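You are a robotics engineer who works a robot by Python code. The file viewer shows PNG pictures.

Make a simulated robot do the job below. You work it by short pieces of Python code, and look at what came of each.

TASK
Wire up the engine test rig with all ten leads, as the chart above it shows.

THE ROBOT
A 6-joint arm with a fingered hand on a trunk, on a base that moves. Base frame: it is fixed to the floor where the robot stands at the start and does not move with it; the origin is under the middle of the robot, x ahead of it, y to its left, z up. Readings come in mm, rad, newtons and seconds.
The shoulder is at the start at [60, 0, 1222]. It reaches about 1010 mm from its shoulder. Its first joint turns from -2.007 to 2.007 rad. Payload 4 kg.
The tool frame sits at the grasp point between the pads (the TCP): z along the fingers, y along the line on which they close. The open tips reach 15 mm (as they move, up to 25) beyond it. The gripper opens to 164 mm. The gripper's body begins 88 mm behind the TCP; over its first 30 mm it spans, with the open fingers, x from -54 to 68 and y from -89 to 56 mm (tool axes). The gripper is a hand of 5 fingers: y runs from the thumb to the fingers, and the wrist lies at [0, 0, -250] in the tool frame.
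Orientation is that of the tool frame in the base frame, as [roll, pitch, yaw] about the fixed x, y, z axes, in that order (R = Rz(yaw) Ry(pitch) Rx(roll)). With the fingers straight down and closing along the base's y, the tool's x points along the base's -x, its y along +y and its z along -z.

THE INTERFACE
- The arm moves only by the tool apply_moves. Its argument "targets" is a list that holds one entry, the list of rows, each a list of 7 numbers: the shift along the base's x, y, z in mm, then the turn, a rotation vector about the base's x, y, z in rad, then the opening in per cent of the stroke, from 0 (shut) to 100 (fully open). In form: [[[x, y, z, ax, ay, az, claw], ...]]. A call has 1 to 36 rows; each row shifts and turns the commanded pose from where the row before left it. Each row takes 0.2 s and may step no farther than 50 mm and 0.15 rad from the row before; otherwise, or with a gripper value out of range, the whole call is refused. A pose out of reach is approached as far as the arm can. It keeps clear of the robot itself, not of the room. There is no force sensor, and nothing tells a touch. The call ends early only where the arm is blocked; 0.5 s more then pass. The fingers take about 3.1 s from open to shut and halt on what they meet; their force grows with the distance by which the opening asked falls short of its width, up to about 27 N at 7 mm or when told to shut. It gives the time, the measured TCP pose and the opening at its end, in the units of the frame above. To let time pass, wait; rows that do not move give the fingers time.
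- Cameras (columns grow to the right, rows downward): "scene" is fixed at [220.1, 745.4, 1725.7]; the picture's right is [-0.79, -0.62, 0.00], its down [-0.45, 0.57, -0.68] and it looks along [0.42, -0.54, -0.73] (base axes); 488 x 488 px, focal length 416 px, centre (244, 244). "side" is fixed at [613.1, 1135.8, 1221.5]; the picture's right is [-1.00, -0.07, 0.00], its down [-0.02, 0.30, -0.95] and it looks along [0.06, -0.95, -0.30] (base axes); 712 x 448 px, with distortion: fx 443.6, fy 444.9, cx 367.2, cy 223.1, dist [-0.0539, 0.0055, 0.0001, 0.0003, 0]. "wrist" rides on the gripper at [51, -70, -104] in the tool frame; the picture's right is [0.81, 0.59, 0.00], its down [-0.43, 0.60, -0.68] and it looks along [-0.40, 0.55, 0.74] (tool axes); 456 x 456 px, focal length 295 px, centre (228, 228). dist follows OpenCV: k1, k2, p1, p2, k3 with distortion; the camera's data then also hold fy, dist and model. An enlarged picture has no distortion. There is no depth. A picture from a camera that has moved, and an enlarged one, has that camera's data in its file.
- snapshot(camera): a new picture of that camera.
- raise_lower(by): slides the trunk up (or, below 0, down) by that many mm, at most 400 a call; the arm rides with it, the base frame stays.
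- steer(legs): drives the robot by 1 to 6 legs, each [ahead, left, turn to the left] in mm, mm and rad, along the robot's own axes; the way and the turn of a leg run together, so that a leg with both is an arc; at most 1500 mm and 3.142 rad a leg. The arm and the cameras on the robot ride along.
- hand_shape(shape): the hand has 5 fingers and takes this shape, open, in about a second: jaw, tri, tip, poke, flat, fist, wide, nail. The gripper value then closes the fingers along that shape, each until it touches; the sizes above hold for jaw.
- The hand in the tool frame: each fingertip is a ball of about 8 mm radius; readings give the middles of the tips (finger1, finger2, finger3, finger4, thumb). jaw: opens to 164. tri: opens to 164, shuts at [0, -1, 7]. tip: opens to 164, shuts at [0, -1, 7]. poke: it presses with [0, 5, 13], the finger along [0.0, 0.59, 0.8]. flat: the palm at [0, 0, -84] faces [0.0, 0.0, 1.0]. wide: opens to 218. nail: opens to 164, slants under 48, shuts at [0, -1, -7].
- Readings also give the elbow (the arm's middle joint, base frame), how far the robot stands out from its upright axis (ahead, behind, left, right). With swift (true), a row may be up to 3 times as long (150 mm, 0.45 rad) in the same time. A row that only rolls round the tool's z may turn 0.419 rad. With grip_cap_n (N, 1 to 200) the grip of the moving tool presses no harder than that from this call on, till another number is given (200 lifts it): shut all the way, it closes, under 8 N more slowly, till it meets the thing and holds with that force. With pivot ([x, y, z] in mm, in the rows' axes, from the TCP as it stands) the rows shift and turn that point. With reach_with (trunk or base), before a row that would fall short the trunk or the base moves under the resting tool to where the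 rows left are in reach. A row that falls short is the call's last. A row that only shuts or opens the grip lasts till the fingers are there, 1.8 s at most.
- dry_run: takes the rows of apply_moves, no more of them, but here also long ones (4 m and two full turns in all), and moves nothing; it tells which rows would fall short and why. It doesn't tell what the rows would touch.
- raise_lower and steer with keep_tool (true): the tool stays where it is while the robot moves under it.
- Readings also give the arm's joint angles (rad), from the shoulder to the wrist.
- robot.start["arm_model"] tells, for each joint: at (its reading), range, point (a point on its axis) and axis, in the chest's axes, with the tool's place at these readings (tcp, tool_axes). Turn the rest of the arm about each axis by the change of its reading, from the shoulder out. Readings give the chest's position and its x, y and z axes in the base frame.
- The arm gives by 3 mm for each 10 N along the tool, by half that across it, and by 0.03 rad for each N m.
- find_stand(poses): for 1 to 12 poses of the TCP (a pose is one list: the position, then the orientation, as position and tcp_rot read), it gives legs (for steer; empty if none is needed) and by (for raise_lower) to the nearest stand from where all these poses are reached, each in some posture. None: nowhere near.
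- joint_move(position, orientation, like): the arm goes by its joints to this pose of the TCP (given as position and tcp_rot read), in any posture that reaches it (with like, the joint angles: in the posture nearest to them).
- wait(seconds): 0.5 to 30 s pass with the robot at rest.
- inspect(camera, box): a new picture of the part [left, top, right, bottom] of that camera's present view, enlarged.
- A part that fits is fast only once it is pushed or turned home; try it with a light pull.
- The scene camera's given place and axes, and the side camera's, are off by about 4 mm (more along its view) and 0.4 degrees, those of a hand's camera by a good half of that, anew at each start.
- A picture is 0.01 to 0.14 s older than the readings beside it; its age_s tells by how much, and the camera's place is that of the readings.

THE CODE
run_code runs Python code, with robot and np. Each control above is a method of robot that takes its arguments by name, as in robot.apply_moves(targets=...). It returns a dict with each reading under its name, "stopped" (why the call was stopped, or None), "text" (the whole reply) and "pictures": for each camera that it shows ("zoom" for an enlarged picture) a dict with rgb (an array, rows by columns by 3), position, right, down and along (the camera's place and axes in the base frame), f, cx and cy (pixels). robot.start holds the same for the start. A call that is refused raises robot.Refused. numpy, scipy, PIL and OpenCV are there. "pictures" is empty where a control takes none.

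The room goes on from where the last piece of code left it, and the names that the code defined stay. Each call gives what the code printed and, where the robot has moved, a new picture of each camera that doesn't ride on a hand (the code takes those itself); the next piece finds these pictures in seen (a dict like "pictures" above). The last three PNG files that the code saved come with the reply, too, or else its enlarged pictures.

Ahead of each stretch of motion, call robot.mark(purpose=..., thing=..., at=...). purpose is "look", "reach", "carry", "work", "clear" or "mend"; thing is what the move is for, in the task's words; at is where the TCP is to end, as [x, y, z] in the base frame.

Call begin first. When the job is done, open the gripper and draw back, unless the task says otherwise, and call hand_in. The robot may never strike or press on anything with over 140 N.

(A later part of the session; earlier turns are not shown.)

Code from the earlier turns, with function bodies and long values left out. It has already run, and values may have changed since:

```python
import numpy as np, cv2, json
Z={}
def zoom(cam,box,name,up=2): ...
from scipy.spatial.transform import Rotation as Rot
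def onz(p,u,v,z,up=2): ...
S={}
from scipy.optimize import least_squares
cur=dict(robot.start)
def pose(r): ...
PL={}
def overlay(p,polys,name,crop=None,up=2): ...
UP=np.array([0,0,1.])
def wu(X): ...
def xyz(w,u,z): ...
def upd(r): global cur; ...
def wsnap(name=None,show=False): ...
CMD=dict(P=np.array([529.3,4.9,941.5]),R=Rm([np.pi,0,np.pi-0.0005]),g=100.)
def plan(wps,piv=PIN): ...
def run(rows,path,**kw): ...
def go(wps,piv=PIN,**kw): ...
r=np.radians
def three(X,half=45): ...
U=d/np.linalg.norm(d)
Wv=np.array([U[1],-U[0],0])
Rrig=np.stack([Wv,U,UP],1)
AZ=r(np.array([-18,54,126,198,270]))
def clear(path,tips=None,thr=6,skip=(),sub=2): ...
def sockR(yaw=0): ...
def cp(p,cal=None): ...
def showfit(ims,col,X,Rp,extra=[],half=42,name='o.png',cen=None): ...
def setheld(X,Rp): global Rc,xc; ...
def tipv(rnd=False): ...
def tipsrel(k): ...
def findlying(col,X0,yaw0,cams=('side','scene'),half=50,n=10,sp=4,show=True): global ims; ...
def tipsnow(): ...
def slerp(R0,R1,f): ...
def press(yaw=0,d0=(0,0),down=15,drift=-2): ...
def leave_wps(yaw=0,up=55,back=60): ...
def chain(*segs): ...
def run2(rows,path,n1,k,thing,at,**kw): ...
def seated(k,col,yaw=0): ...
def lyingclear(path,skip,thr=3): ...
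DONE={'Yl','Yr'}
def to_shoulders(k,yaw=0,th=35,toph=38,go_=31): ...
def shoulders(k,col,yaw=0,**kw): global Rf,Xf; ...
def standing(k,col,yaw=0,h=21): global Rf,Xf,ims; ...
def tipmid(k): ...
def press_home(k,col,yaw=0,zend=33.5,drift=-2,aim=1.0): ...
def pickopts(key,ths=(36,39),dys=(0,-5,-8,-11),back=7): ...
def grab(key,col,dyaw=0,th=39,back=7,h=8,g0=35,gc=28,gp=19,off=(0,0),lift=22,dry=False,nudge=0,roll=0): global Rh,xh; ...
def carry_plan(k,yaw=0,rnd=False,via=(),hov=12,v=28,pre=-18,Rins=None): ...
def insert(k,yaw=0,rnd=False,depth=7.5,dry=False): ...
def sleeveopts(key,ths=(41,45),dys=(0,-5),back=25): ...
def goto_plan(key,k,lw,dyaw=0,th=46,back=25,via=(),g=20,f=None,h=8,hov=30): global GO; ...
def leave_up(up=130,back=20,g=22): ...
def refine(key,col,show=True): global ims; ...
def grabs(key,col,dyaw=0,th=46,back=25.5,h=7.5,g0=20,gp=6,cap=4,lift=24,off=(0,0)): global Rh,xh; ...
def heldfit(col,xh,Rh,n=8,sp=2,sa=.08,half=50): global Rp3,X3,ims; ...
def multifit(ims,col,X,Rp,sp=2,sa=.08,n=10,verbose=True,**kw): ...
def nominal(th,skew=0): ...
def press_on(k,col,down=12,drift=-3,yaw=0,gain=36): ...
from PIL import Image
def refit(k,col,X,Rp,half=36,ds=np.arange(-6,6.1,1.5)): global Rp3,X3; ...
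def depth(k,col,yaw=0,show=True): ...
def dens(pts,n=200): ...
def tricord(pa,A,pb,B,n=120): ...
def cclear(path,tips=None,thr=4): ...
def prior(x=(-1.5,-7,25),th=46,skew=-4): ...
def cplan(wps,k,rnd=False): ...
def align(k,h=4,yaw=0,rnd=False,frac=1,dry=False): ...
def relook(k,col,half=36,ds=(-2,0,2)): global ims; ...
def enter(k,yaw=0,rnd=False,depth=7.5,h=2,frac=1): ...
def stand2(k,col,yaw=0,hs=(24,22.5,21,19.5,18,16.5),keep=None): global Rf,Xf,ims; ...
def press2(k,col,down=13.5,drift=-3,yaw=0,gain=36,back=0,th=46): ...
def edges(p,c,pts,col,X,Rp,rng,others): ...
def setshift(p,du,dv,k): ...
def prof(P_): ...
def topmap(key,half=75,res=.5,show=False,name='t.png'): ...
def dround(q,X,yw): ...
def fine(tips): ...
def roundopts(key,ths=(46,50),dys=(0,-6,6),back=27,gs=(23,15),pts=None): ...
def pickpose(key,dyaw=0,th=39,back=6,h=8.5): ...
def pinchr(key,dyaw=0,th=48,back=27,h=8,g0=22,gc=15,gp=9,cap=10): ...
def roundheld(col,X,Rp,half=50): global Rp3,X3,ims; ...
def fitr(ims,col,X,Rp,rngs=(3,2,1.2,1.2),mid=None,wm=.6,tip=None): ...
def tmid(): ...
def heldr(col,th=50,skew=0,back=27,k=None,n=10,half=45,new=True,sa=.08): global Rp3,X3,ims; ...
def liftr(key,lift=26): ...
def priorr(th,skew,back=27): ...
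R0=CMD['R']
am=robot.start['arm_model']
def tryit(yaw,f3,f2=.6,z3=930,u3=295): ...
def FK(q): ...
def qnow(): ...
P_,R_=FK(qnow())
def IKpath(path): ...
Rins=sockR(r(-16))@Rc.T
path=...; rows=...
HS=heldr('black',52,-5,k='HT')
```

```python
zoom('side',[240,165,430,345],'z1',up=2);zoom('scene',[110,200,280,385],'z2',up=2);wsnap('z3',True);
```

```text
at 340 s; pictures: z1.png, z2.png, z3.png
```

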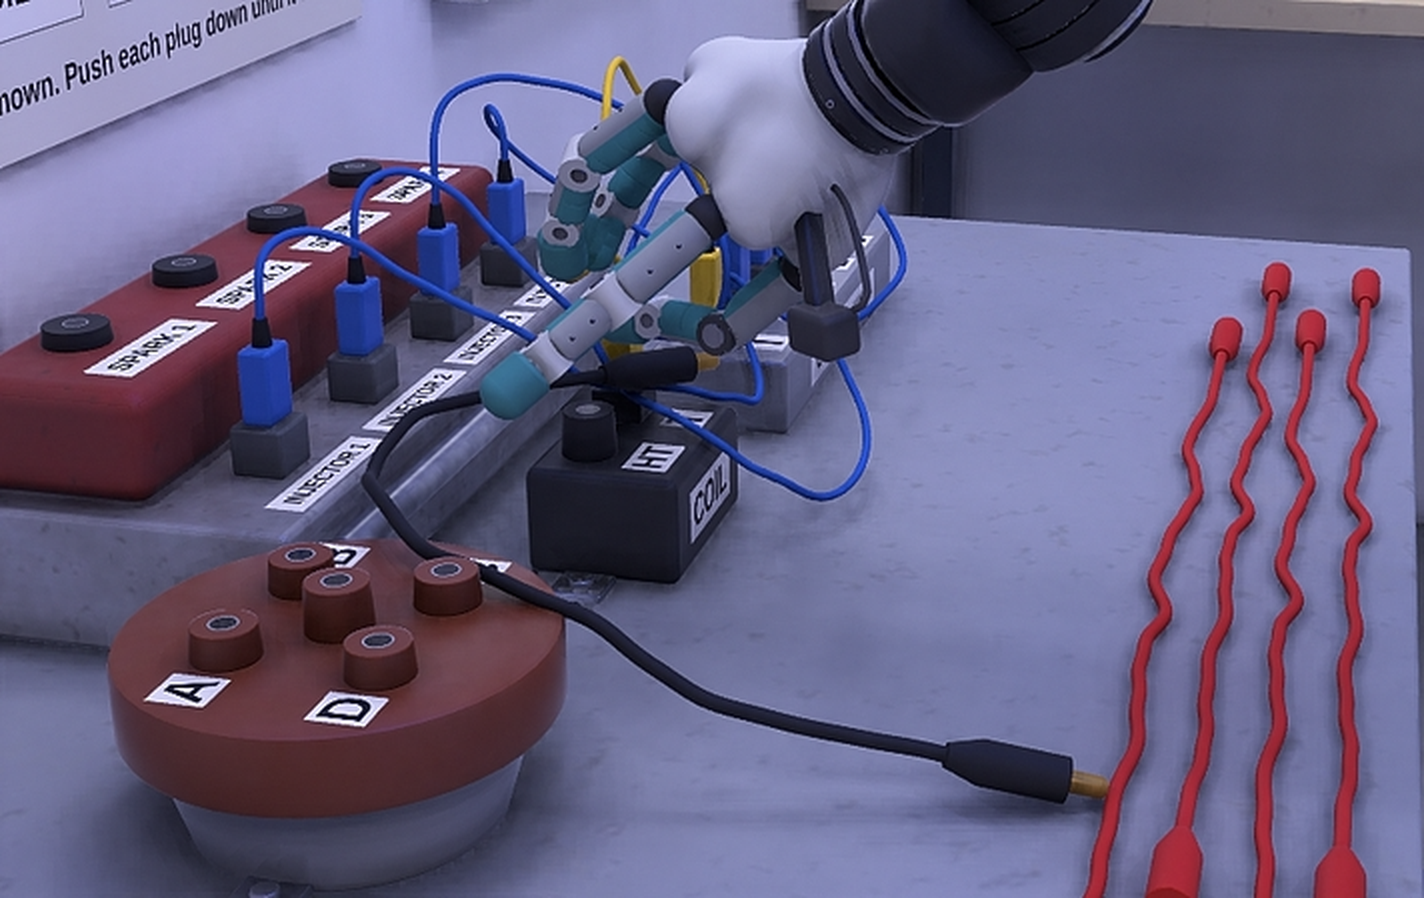

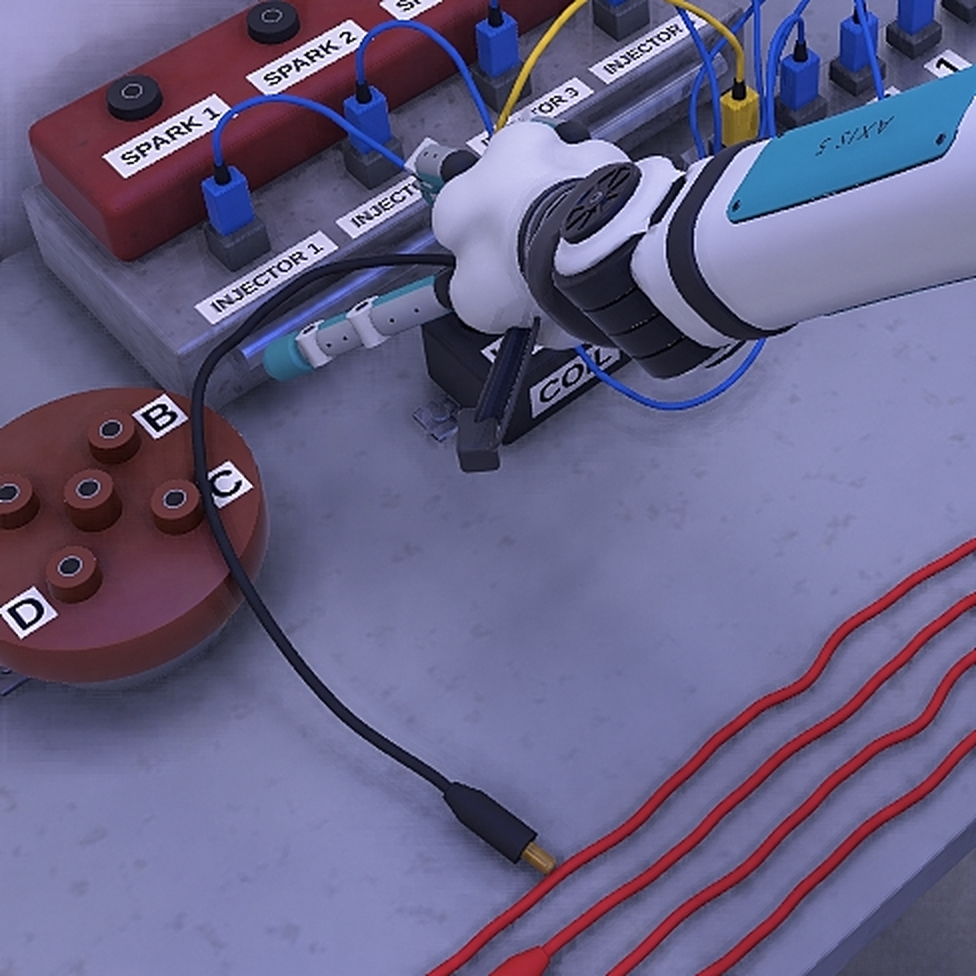

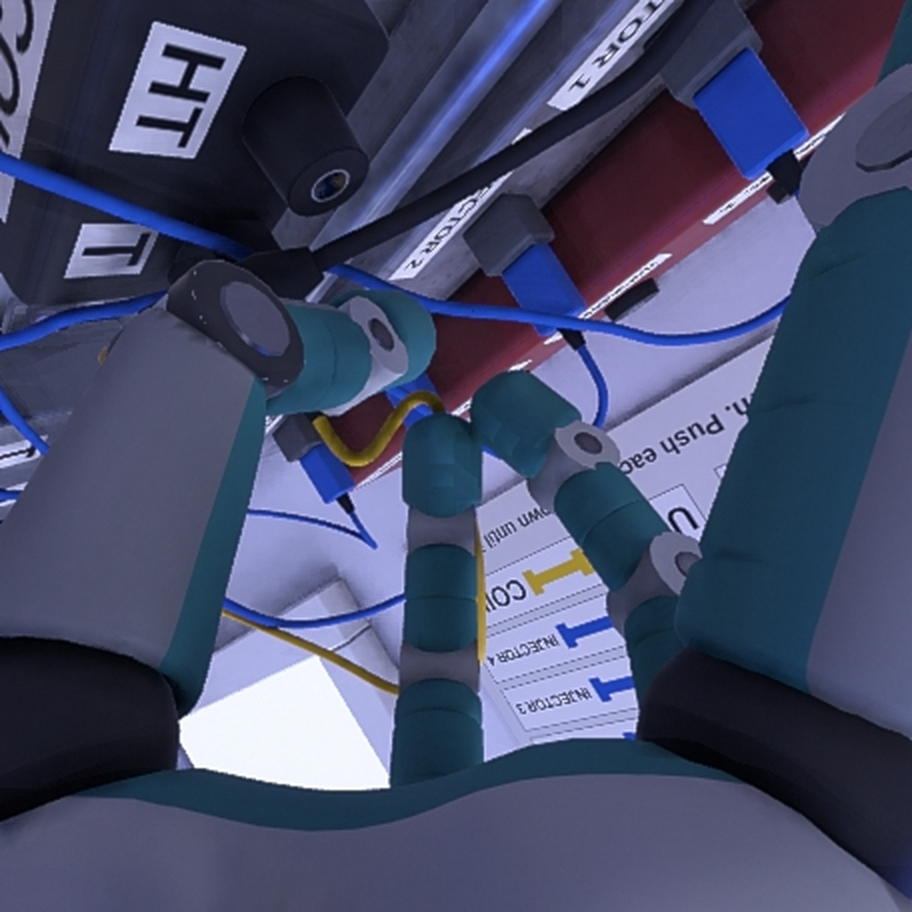

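```python
for k,c in(('z1','side'),('z2','scene')): Z[k]['cam']=c
cK=tricord(Z['z1'],[(505,393),(440,403),(400,428),(372,475),(392,518),(440,555),(495,578),(565,607),(630,652),(710,703),(820,730),(945,755)],Z['z2'],[(448,260),(370,260),(300,275),(240,325),(205,380),(198,440),(208,515),(240,580),(280,650),(340,715),(400,757),(450,787)])
print([wu(x).round(0).tolist() for x in cK[::8]])
PL['Kl']=findlying('black',onz(cp(Z['z2']),498,828,807),r(175));print(wu(PL['Kl'][0]),np.degrees(PL['Kl'][1]))
ims=three(xyz(735,335,886),60)
a=xyz(-.6,-.8,.1);a/=np.linalg.norm(a);y=np.cross(a,UP);y/=np.linalg.norm(y);R_=np.stack([np.cross(y,a),y,a],1)
X,Rp=multifit(ims[:2],'black',xyz(733,332,886),R_,n=14,sp=4,sa=.15);showfit(ims,'black',X,Rp,half=60)
```

```text
[[787.0, 354.0, 869.0], [788.0, 382.0, 883.0], [804.0, 402.0, 884.0], [819.0, 417.0, 874.0], [806.0, 451.0, 886.0], [797.0, 480.0, 887.0], [782.0, 504.0, 882.0], [759.0, 523.0, 878.0], [734.0, 537.0, 877.0], [710.0, 546.0, 875.0], [690.0, 550.0, 870.0], [673.0, 552.0, 861.0], [656.0, 553.0, 851.0], [638.0, 553.0, 841.0], [620.0, 550.0, 835.0], [601.0, 546.0, 831.0], [583.0, 541.0, 828.0], [564.0, 533.0, 821.0]]
inliers 210 fit n [129, 131] mad 0.12 X(wu) [530.5 525.  812. ] axis [-0.942, -0.232, -0.244]
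[530.5 525.  812. ] -175.21764383363137
inliers 99 fit n [38, 94] mad 0.24 X(wu) [731.5 323.  878.1] axis [-0.743, -0.669, -0.012]
at 340 s; pictures: o.png
```

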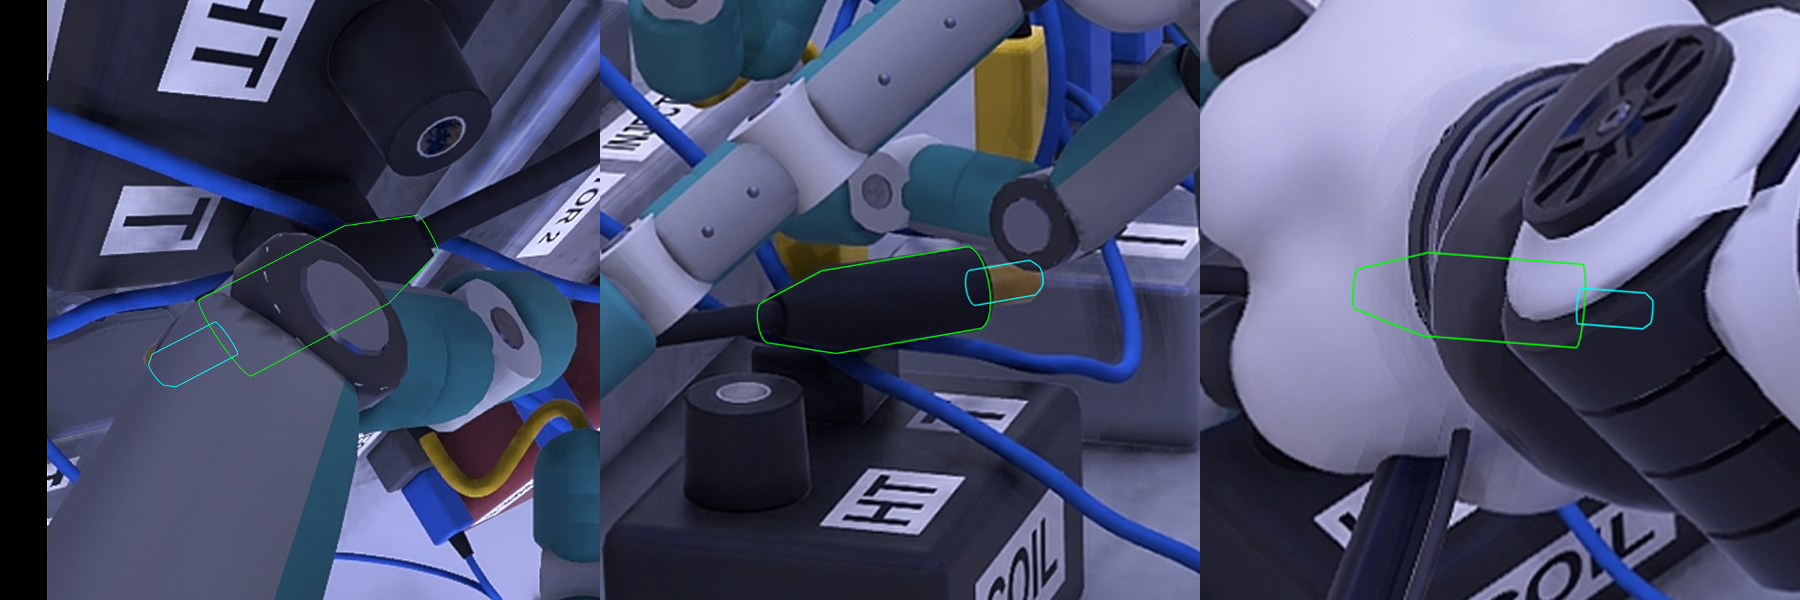

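```python
DONE.discard('Kr')
def downR(yaw,tilt=0):
    y=np.cos(yaw)*Wv+np.sin(yaw)*U;R_=np.stack([np.cross(y,-UP),y,-UP],1);return R_@Rot.from_rotvec([-r(tilt),0,0]).as_matrix()
G=xyz(792,392,883);Rg=downR(r(-32),8);print(Rrig.T@Rg[:,2],Rrig.T@CMD['R'][:,2],Rrig.T@CMD['R'][:,1])
T7=np.array([0,0,7.])
P0=CMD['P']+CMD['R']@T7;print(wu(P0))
rows,path=plan([(P0+[0,0,18]+8*U,slerp(CMD['R'],Rg,.1),14,14),(G+[0,0,48]-12*Wv,slerp(CMD['R'],Rg,.7),26,20),(G+[0,0,28],Rg,30,14)],T7)
print(len(rows),clear(path,None,8),cclear(path),clear([(G-Rg@T7,Rg,30),(G-Rg@T7,Rg,5)],None,8),cclear([(G-Rg@T7,Rg,30)]));print(robot.dry_run(targets=[rows])['text'][:150]);print(np.degrees(IKpath(path)[:,3:]).round(0).tolist())
```

```text
[ 0.1 -0.1 -1. ] [ 0.8 -0.2 -0.6] [ 0.6 -0.2  0.8]
[749.  357.8 928.5]
8 {} {'Y/f3': (-8.4, 0), 'B2/f3': (-7.0, 7)} {} {'B2/f3': (-2.1, 0)}
every row is in reach
fingertips at the last pose, as now bent (base frame): [[886.0, 373.0, 924.0], [857.0, 261.0, 913.0], [845.0, 248.0, 913.0], [73
[[-87.0, 20.0, 111.0], [-73.0, 21.0, 98.0], [-49.0, 25.0, 76.0], [-32.0, 32.0, 62.0], [-22.0, 41.0, 54.0], [-15.0, 50.0, 49.0], [-10.0, 58.0, 46.0], [-6.0, 68.0, 44.0]]
at 340 s; pictures: scene, side
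```

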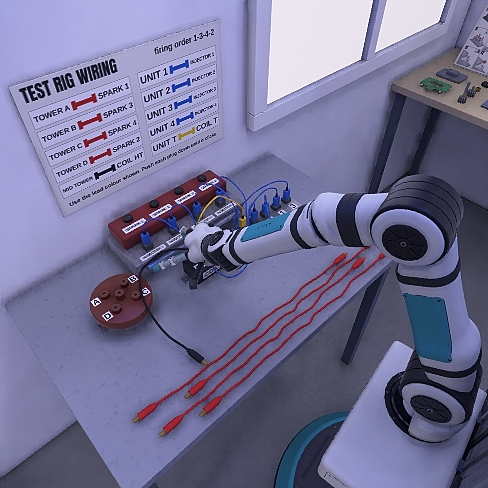

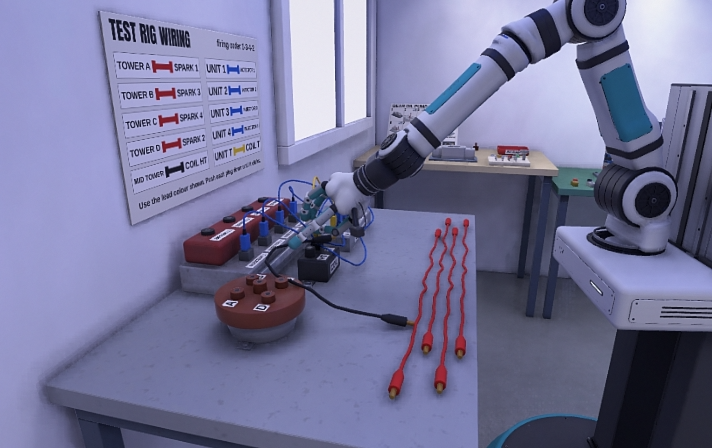

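```python
G=xyz(799,406,883);Rg=downR(r(-27),12)
rows,path=plan([(P0+[0,0,16]+10*U,slerp(CMD['R'],Rg,.1),12,14),(G+[0,0,46]-14*Wv,slerp(CMD['R'],Rg,.7),22,20),(G+[0,0,26],Rg,25,14)],T7)
print(len(rows),clear(path,None,8),cclear(path),clear([(G-Rg@T7,Rg,25),(G-Rg@T7,Rg,5)],None,8),cclear([(G-Rg@T7,Rg,25)]))
robot.mark(purpose='mend',thing='black lead, slipped onto the coil',at=(G-Rg@T7).round(0).tolist())
run(rows,path);ims=three(G,60)
Image.fromarray(np.hstack([overlay(p,[(G,(255,255,0))],None,(G,60)) for p in ims])).save('o.png')
```

```text
8 {} {'Y/f3': (-8.1, 0), 'B2/f3': (-2.5, 7)} {} {'B2/f3': (-4.5, 0)}
t 341.7 err [-2.4 -1.4 -0.3] [0.06, 0.37, -0.46] w 40.2
at 342 s; pictures: scene, side, o.png
```

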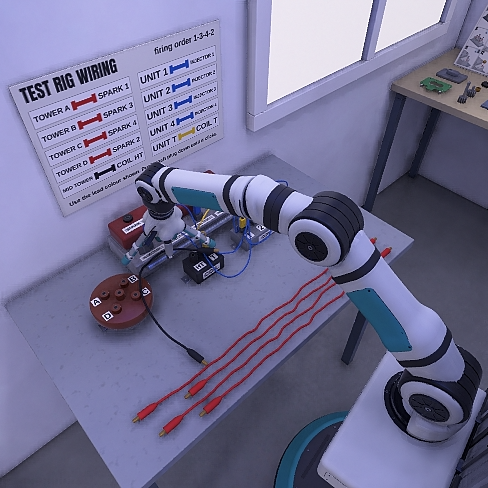

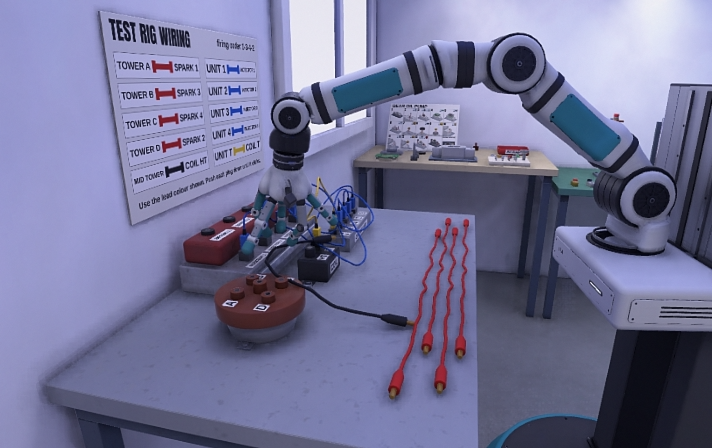

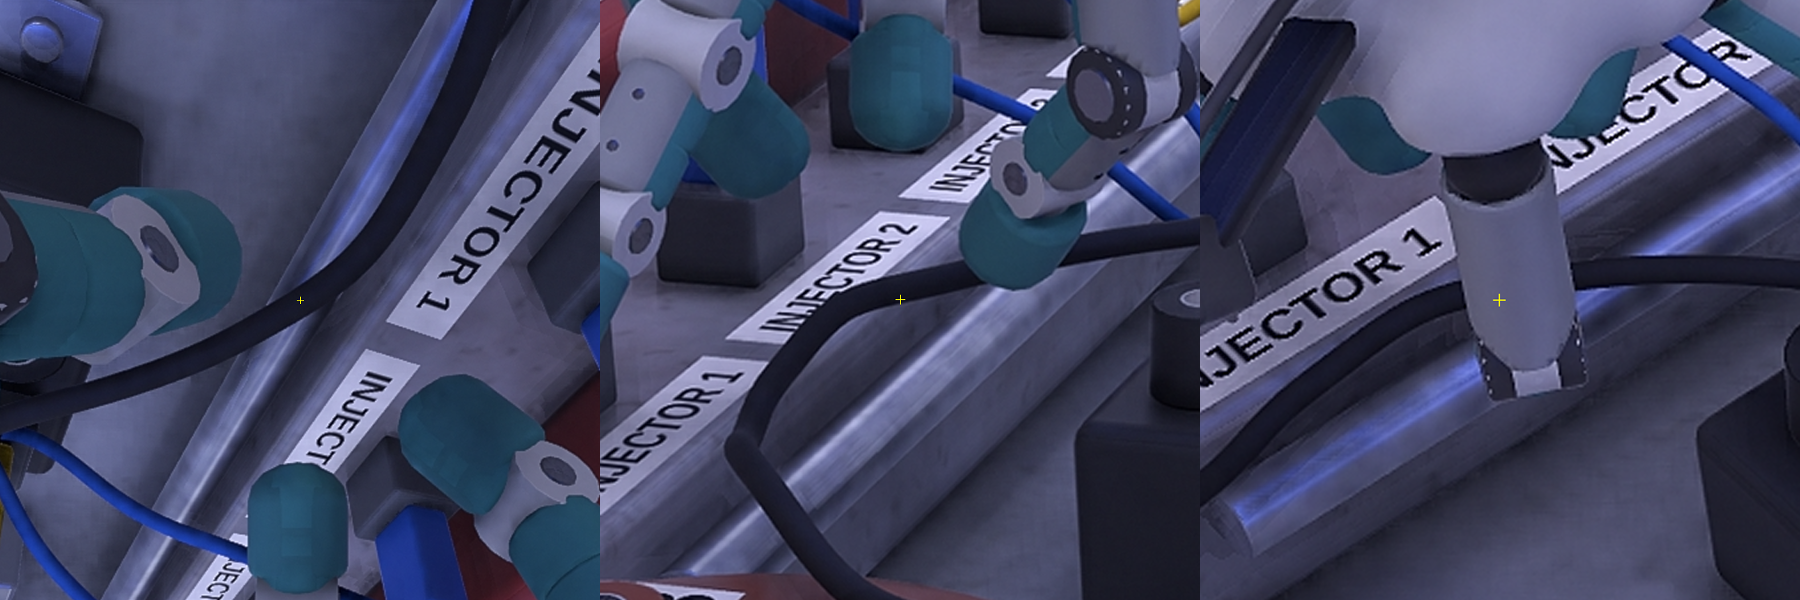

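```python
G2=G+1.5*Wv+[0,0,0.5]-(pose(cur)[0]-CMD['P'])
go([(G2,Rg,22,13),(None,None,8,5),(None,None,0,5),(None,None,0,5)],T7,grip_cap_n=14);print(cur['fingertips'])
go([(G2+[0,0,30]-4*Wv+4*U,None,None,12)],T7);print(cur['fingertips'])
zoom('side',[240,165,430,345],'z1',up=2);wsnap('z3',True);
```

```text
t 344.8 err [-3.1 -0.4  0.7] [-0.12, 0.22, -0.57] w 0.0
[[109.0, -36.0, -8.0], [4.4, 1.9, 9.1], [-6.6, 5.0, 10.9], [-111.5, -35.7, -8.9], [-0.1, -5.0, 10.0]]
t 346.2 err [-2.1  0.5  1.1] [-0.12, 0.22, -0.57] w 0.0
[[100.5, -32.3, -0.3], [4.4, 1.9, 9.1], [-5.7, 4.1, 11.1], [-96.5, -31.0, 1.3], [0.9, -7.6, 8.1]]
at 348 s; pictures: scene, side, z1.png, z3.png
```

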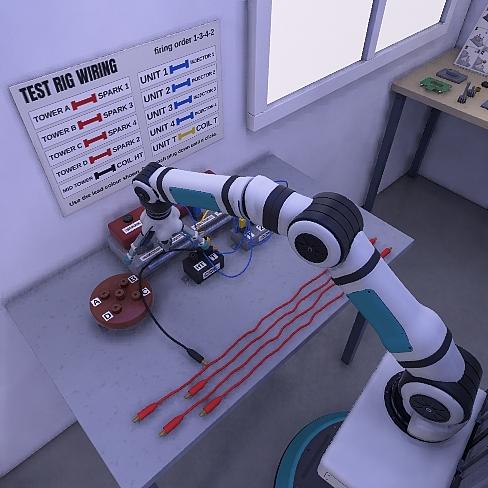

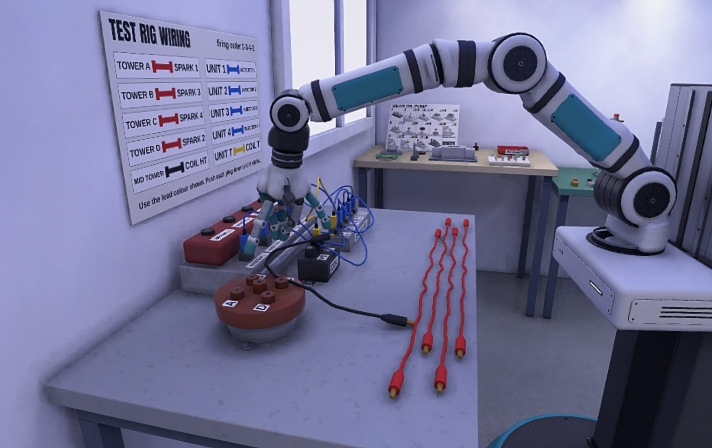

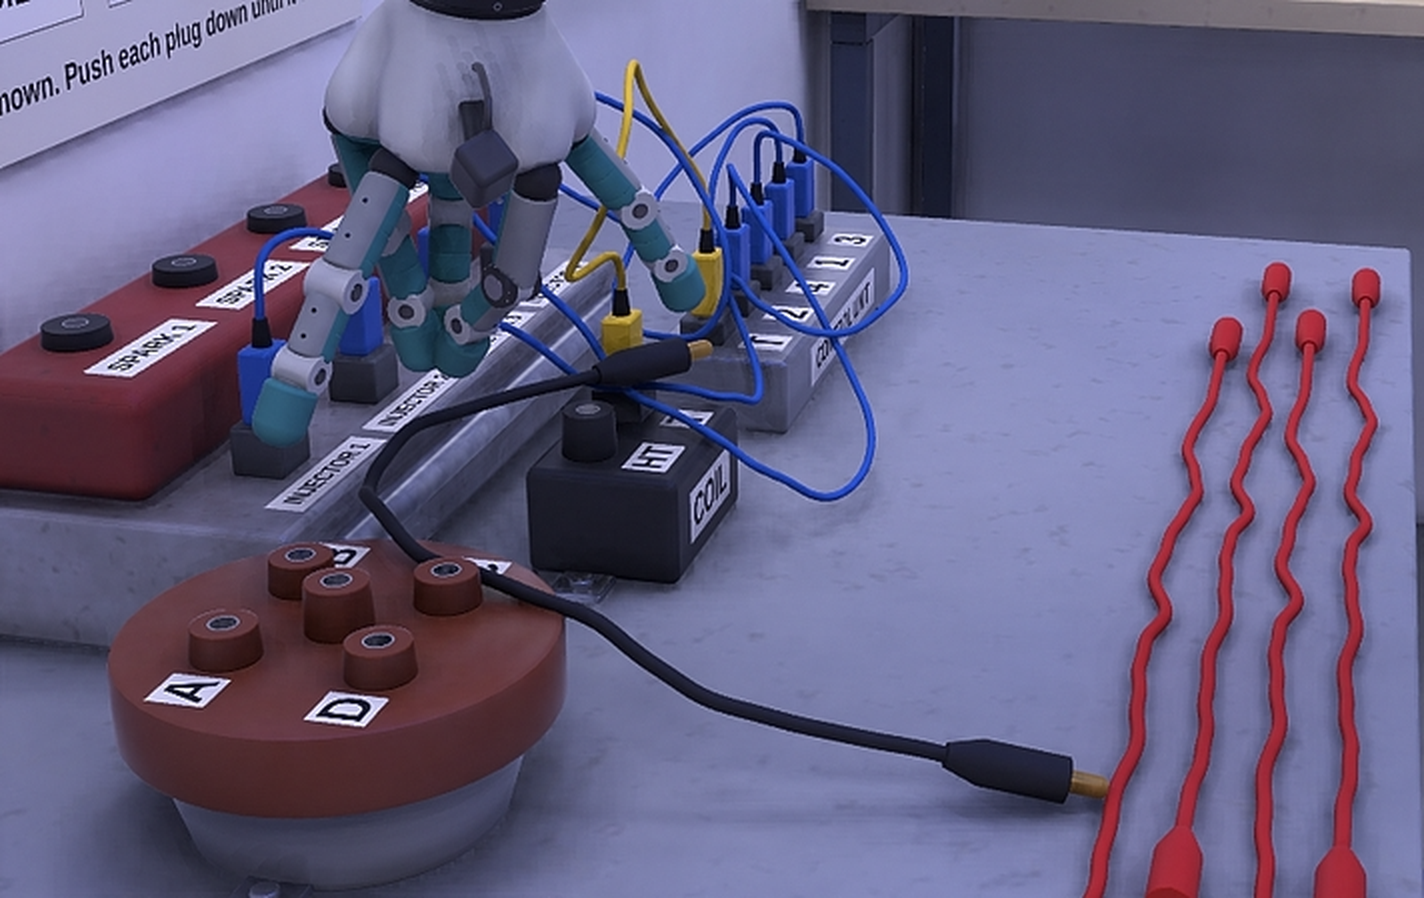

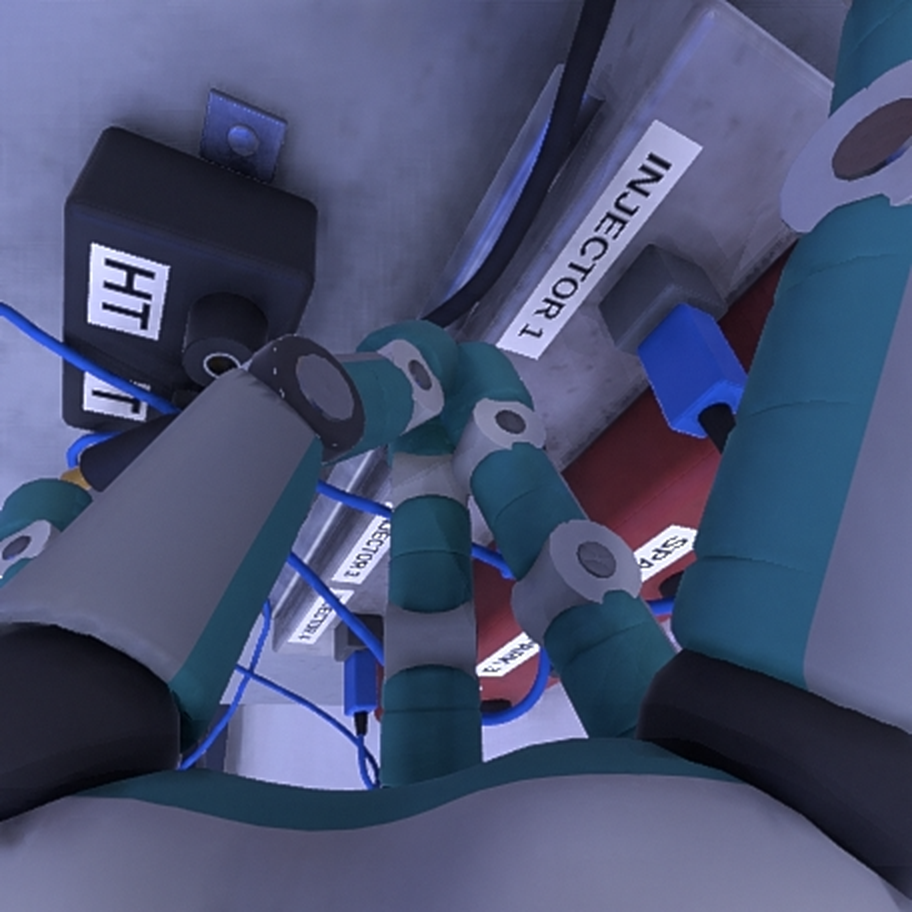

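```python
Z['z1']['cam']='side'
pw=Z['z3']
c3=tricord(Z['z1'],[(450,414),(420,425),(398,440),(380,465),(368,492)],pw,[(440,315),(480,285),(520,230),(555,150),(590,20)]);print([wu(x).round(0).tolist() for x in c3[::10]])
zoom('scene',[125,225,225,305],'z2',up=2);zoom('side',[255,215,345,280],'z1',up=2);tipsrel('HT')
```

```text
[[796.0, 412.0, 884.0], [799.0, 411.0, 882.0], [802.0, 413.0, 881.0], [804.0, 418.0, 881.0], [806.0, 423.0, 881.0], [807.0, 429.0, 880.0], [807.0, 435.0, 880.0], [808.0, 441.0, 879.0], [808.0, 446.0, 877.0], [808.0, 452.0, 875.0], [807.0, 458.0, 874.0], [805.0, 464.0, 874.0], [802.0, 470.0, 877.0], [799.0, 475.0, 880.0], [798.0, 480.0, 879.0]]
tips rel [[61.3, 158.6, 45.5], [48.2, 57.0, 43.7], [45.8, 46.9, 42.3], [-28.5, -16.8, 45.0], [38.1, 58.3, 42.8]]
at 352 s; pictures: z2.png, z1.png
```

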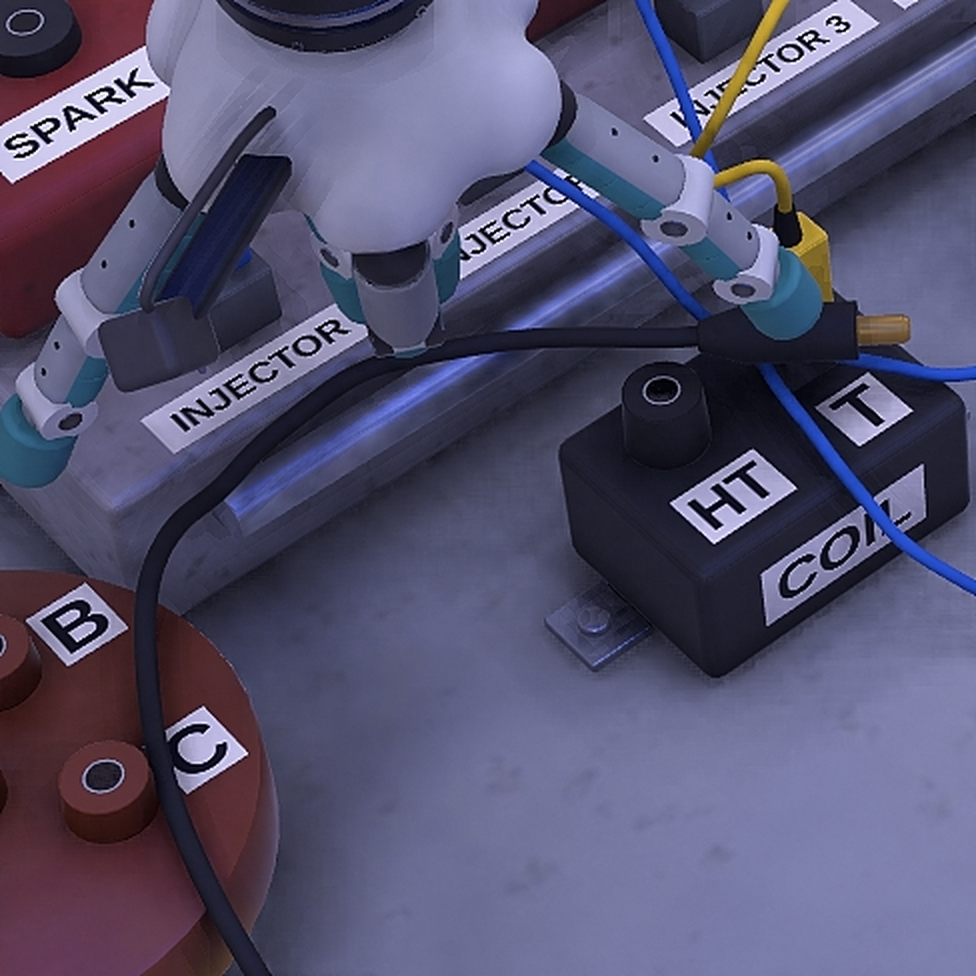

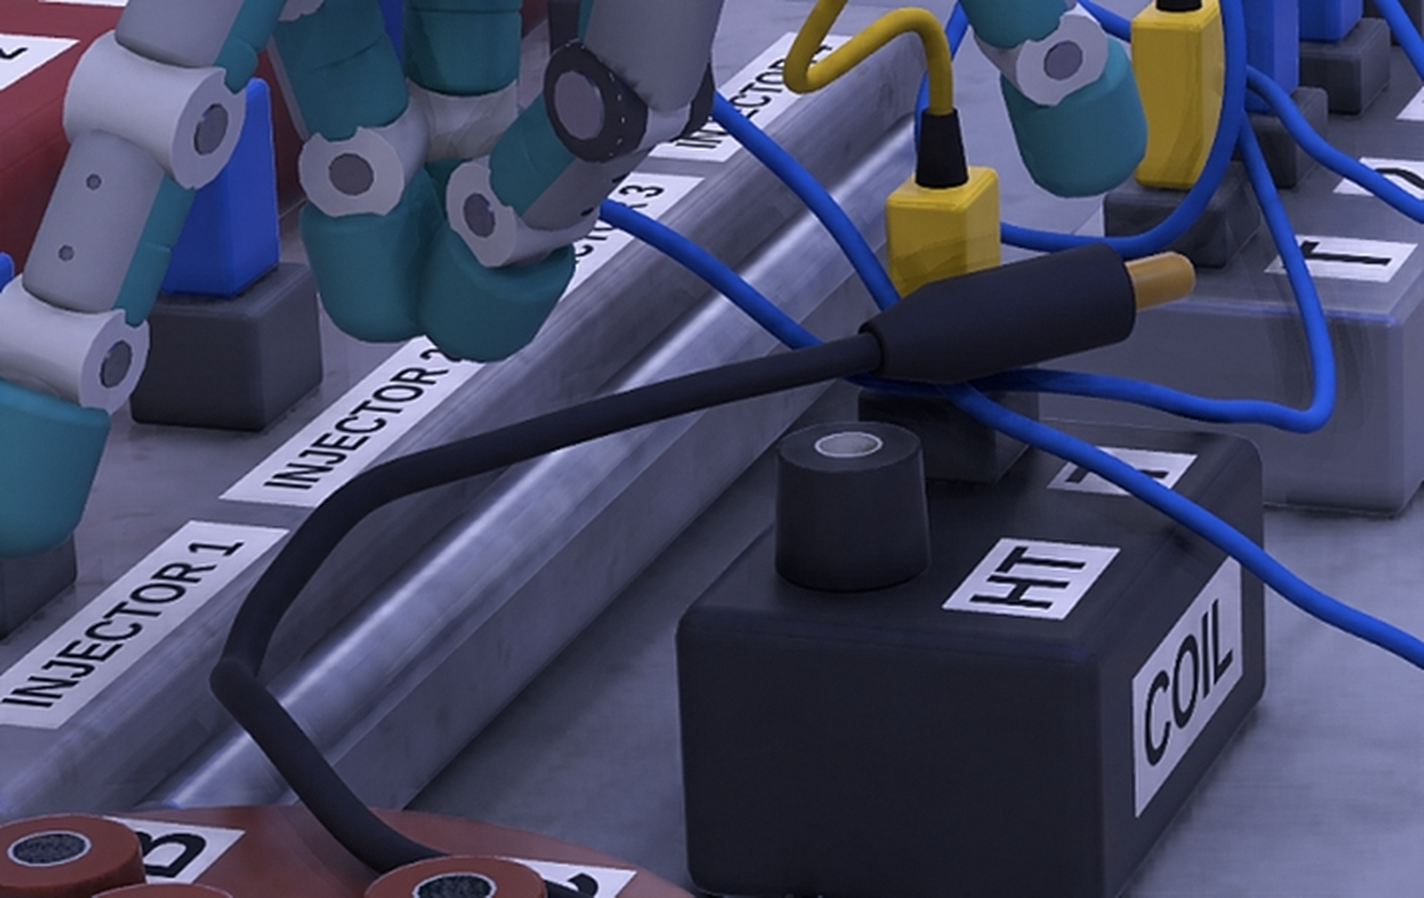

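```python
G=xyz(793,400,873);Rg=downR(r(-36),7);G2=G-(pose(cur)[0]-CMD['P'])
rows,path=plan([(G2+[0,0,30],slerp(CMD['R'],Rg,.7),12,12),(G2+[0,0,20],Rg,22,12),(G2,Rg,22,10),(None,None,8,5),(None,None,0,5)],T7);print(clear(path,None,6))
run(rows,path,grip_cap_n=14);print(cur['fingertips']);zoom('side',[255,215,345,280],'z1',up=2);wsnap('z3',True);
```

```text
{'block/f2.7': (5.2, 4)}
t 357.2 err [-2.6 -0.9  0.6] [0.11, 0.35, -0.4] w 0.0
[[109.5, -35.8, -8.3], [5.4, 4.4, 9.7], [-6.5, 7.0, 10.9], [-109.2, -34.9, -8.2], [-0.1, -8.1, 9.0]]
at 358 s; pictures: scene, side, z1.png, z3.png
```

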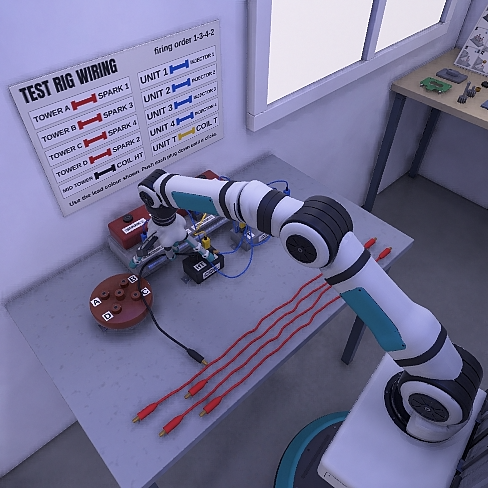

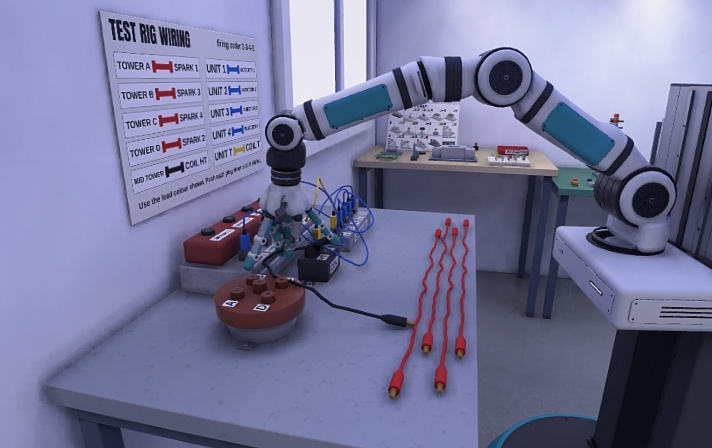

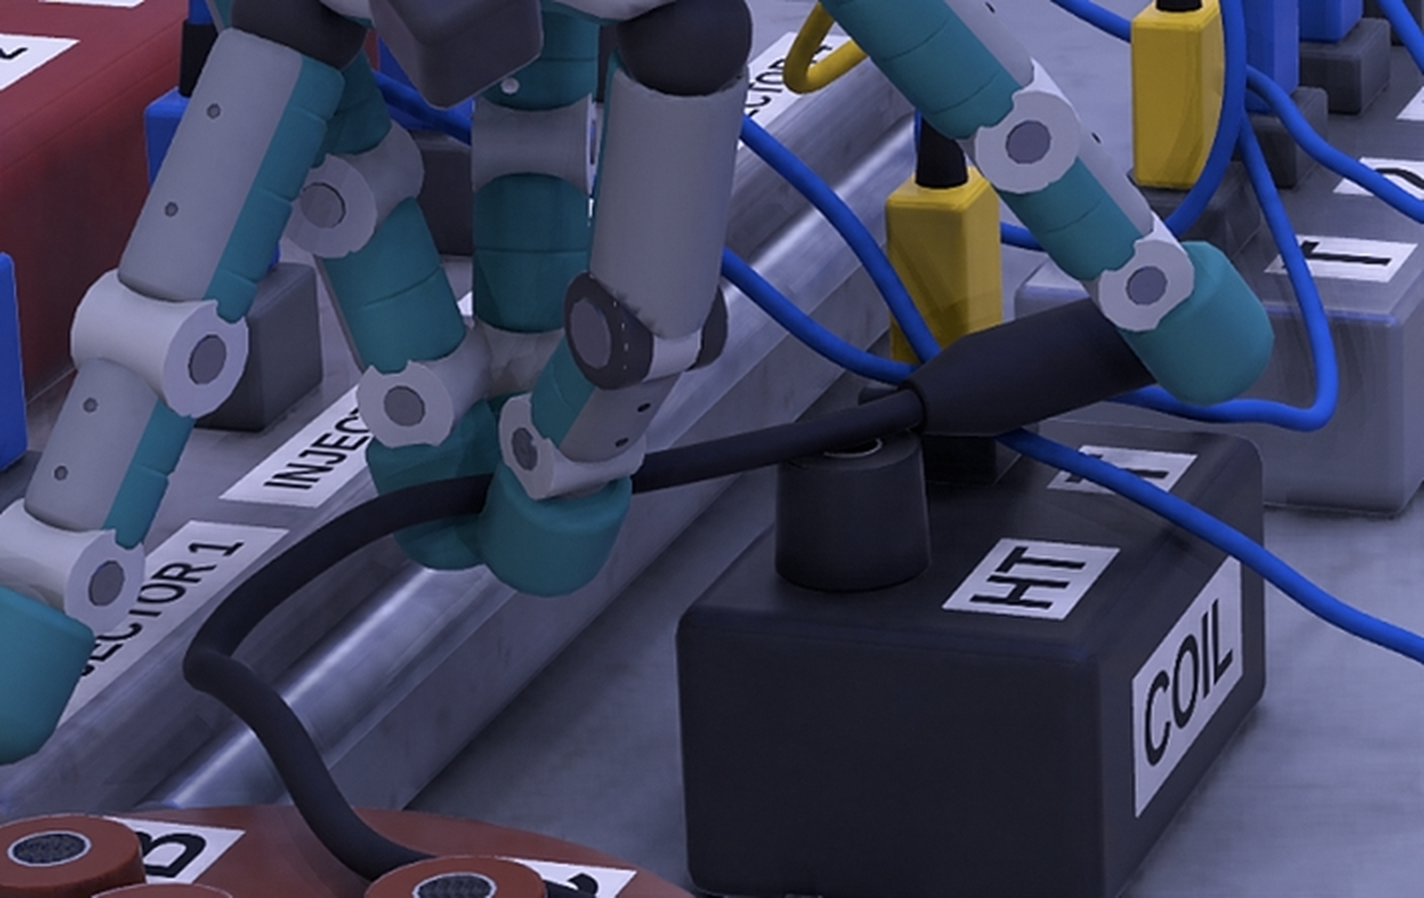

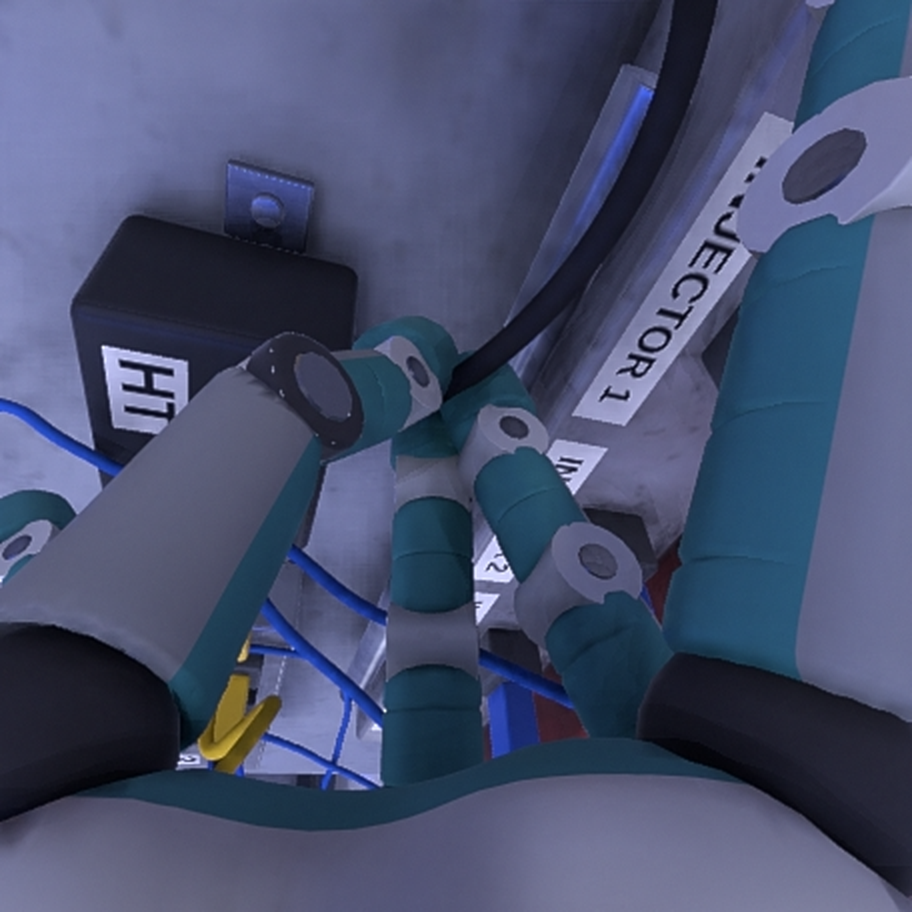

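```python
rows,path=plan([(xyz(787,400,925),None,None,14),(xyz(705,345,995),downR(r(-33),10),None,26),(xyz(615,205,955),downR(r(-15),8),None,30),(xyz(578,95,865),downR(r(-3),3),None,28)],T7)
print(len(rows),clear(path,cur['fingertips'],8),cclear(path,cur['fingertips']),robot.dry_run(targets=[rows])['text'][:100]);run(rows,path);print(cur['fingertips'])
zoom('side',[300,165,500,345],'z1',up=2);
```

```text
21 {} {} every row is in reach
fingertips at the last pose, as now bent (base frame): [[572.0, 110.0, 872.0],
t 362.5 err [-2.4 -0.6  1.6] [0.15, 0.13, -0.39] w 0.0
[[94.4, -31.2, 2.8], [3.6, 4.5, 10.1], [-6.5, 5.7, 11.2], [-89.3, -28.8, 5.5], [-0.2, -7.5, 8.1]]
at 363 s; pictures: scene, side, z1.png
```

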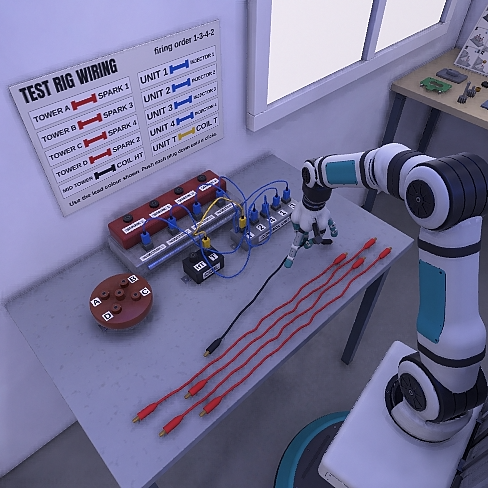

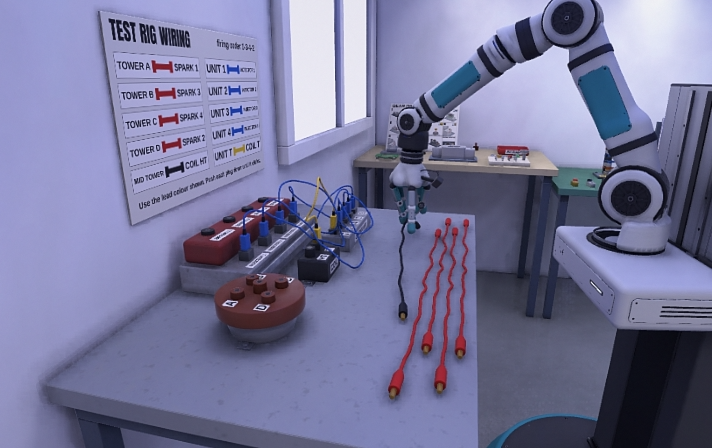

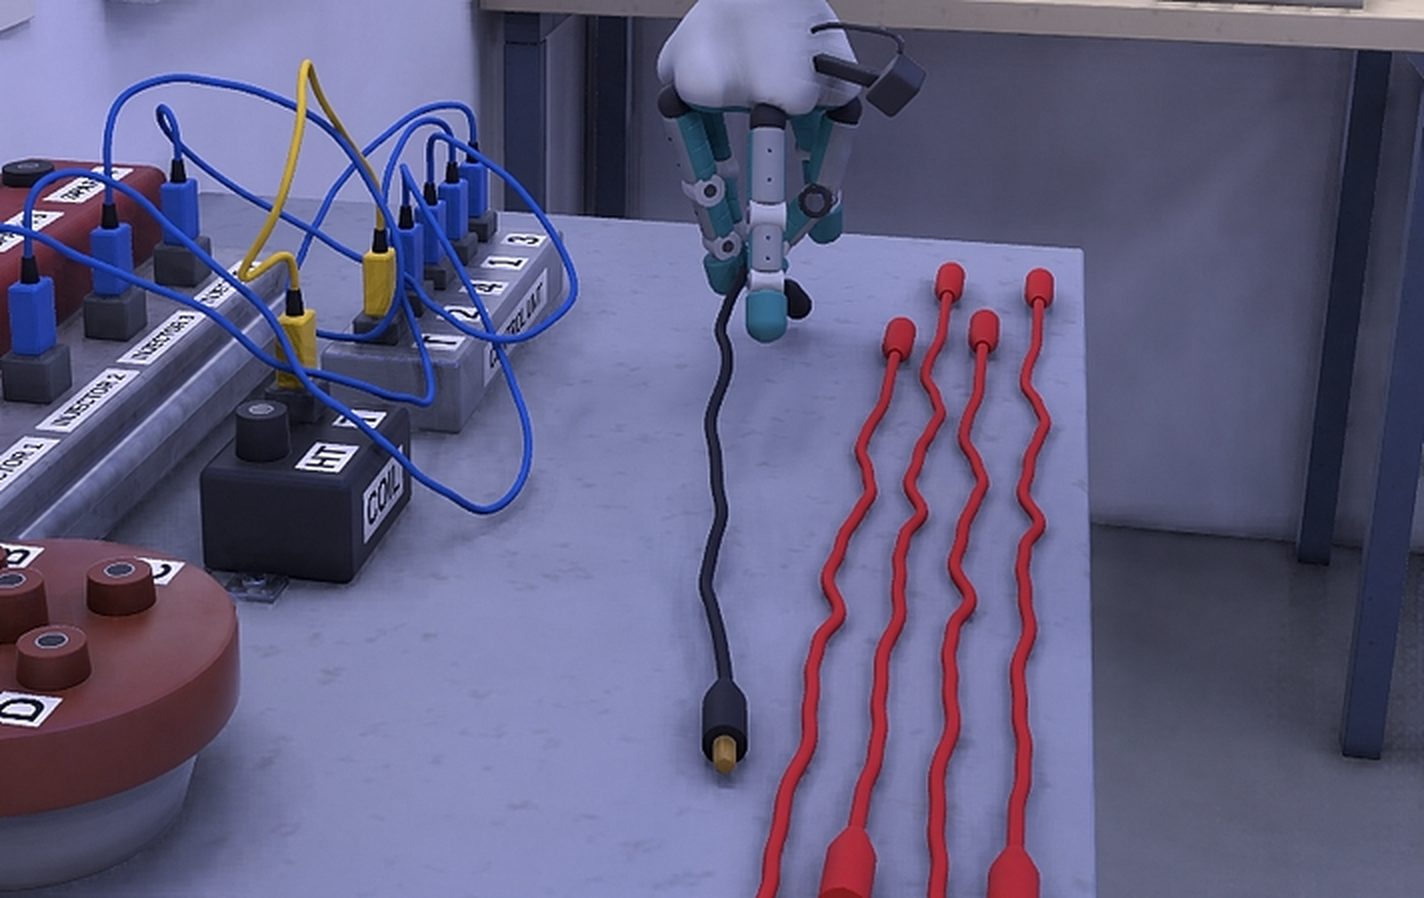

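```python
go([(xyz(590,55,825),downR(0,0),None,20),(xyz(592,48,811),None,None,8),(None,None,20,8),(xyz(592,46,835),None,24,12),(xyz(590,30,880),downR(r(-12),0),30,24)],T7)
upd(robot.hand_shape(shape='jaw'));CMD['g']=100.;print(cur['fingertips'],cur['gripper_width'])
def tips_for(g):
    rho=8+.82*g;t=[[rho*np.cos(a),rho*np.sin(a),7] for a in AZ]
    if cur['shape']!='jaw': t[0]=[110,-36,-8];t[3]=[-110,-36,-8]
    return np.array(t)
print(cur['shape']);zoom('scene',[270,200,400,330],'z2',up=2);zoom('side',[370,195,490,270],'z1',up=2);
```

```text
t 366.5 err [-4.3 -0.2  0.2] [-0.07, -0.01, -0.45] w 49.1
[[84.8, -27.3, 7.2], [52.4, 72.6, 7.3], [-51.0, 72.4, 7.5], [-85.1, -28.3, 7.3], [-0.2, -88.9, 7.5]] 155.0
jaw
at 368 s; pictures: scene, side, z2.png, z1.png
```

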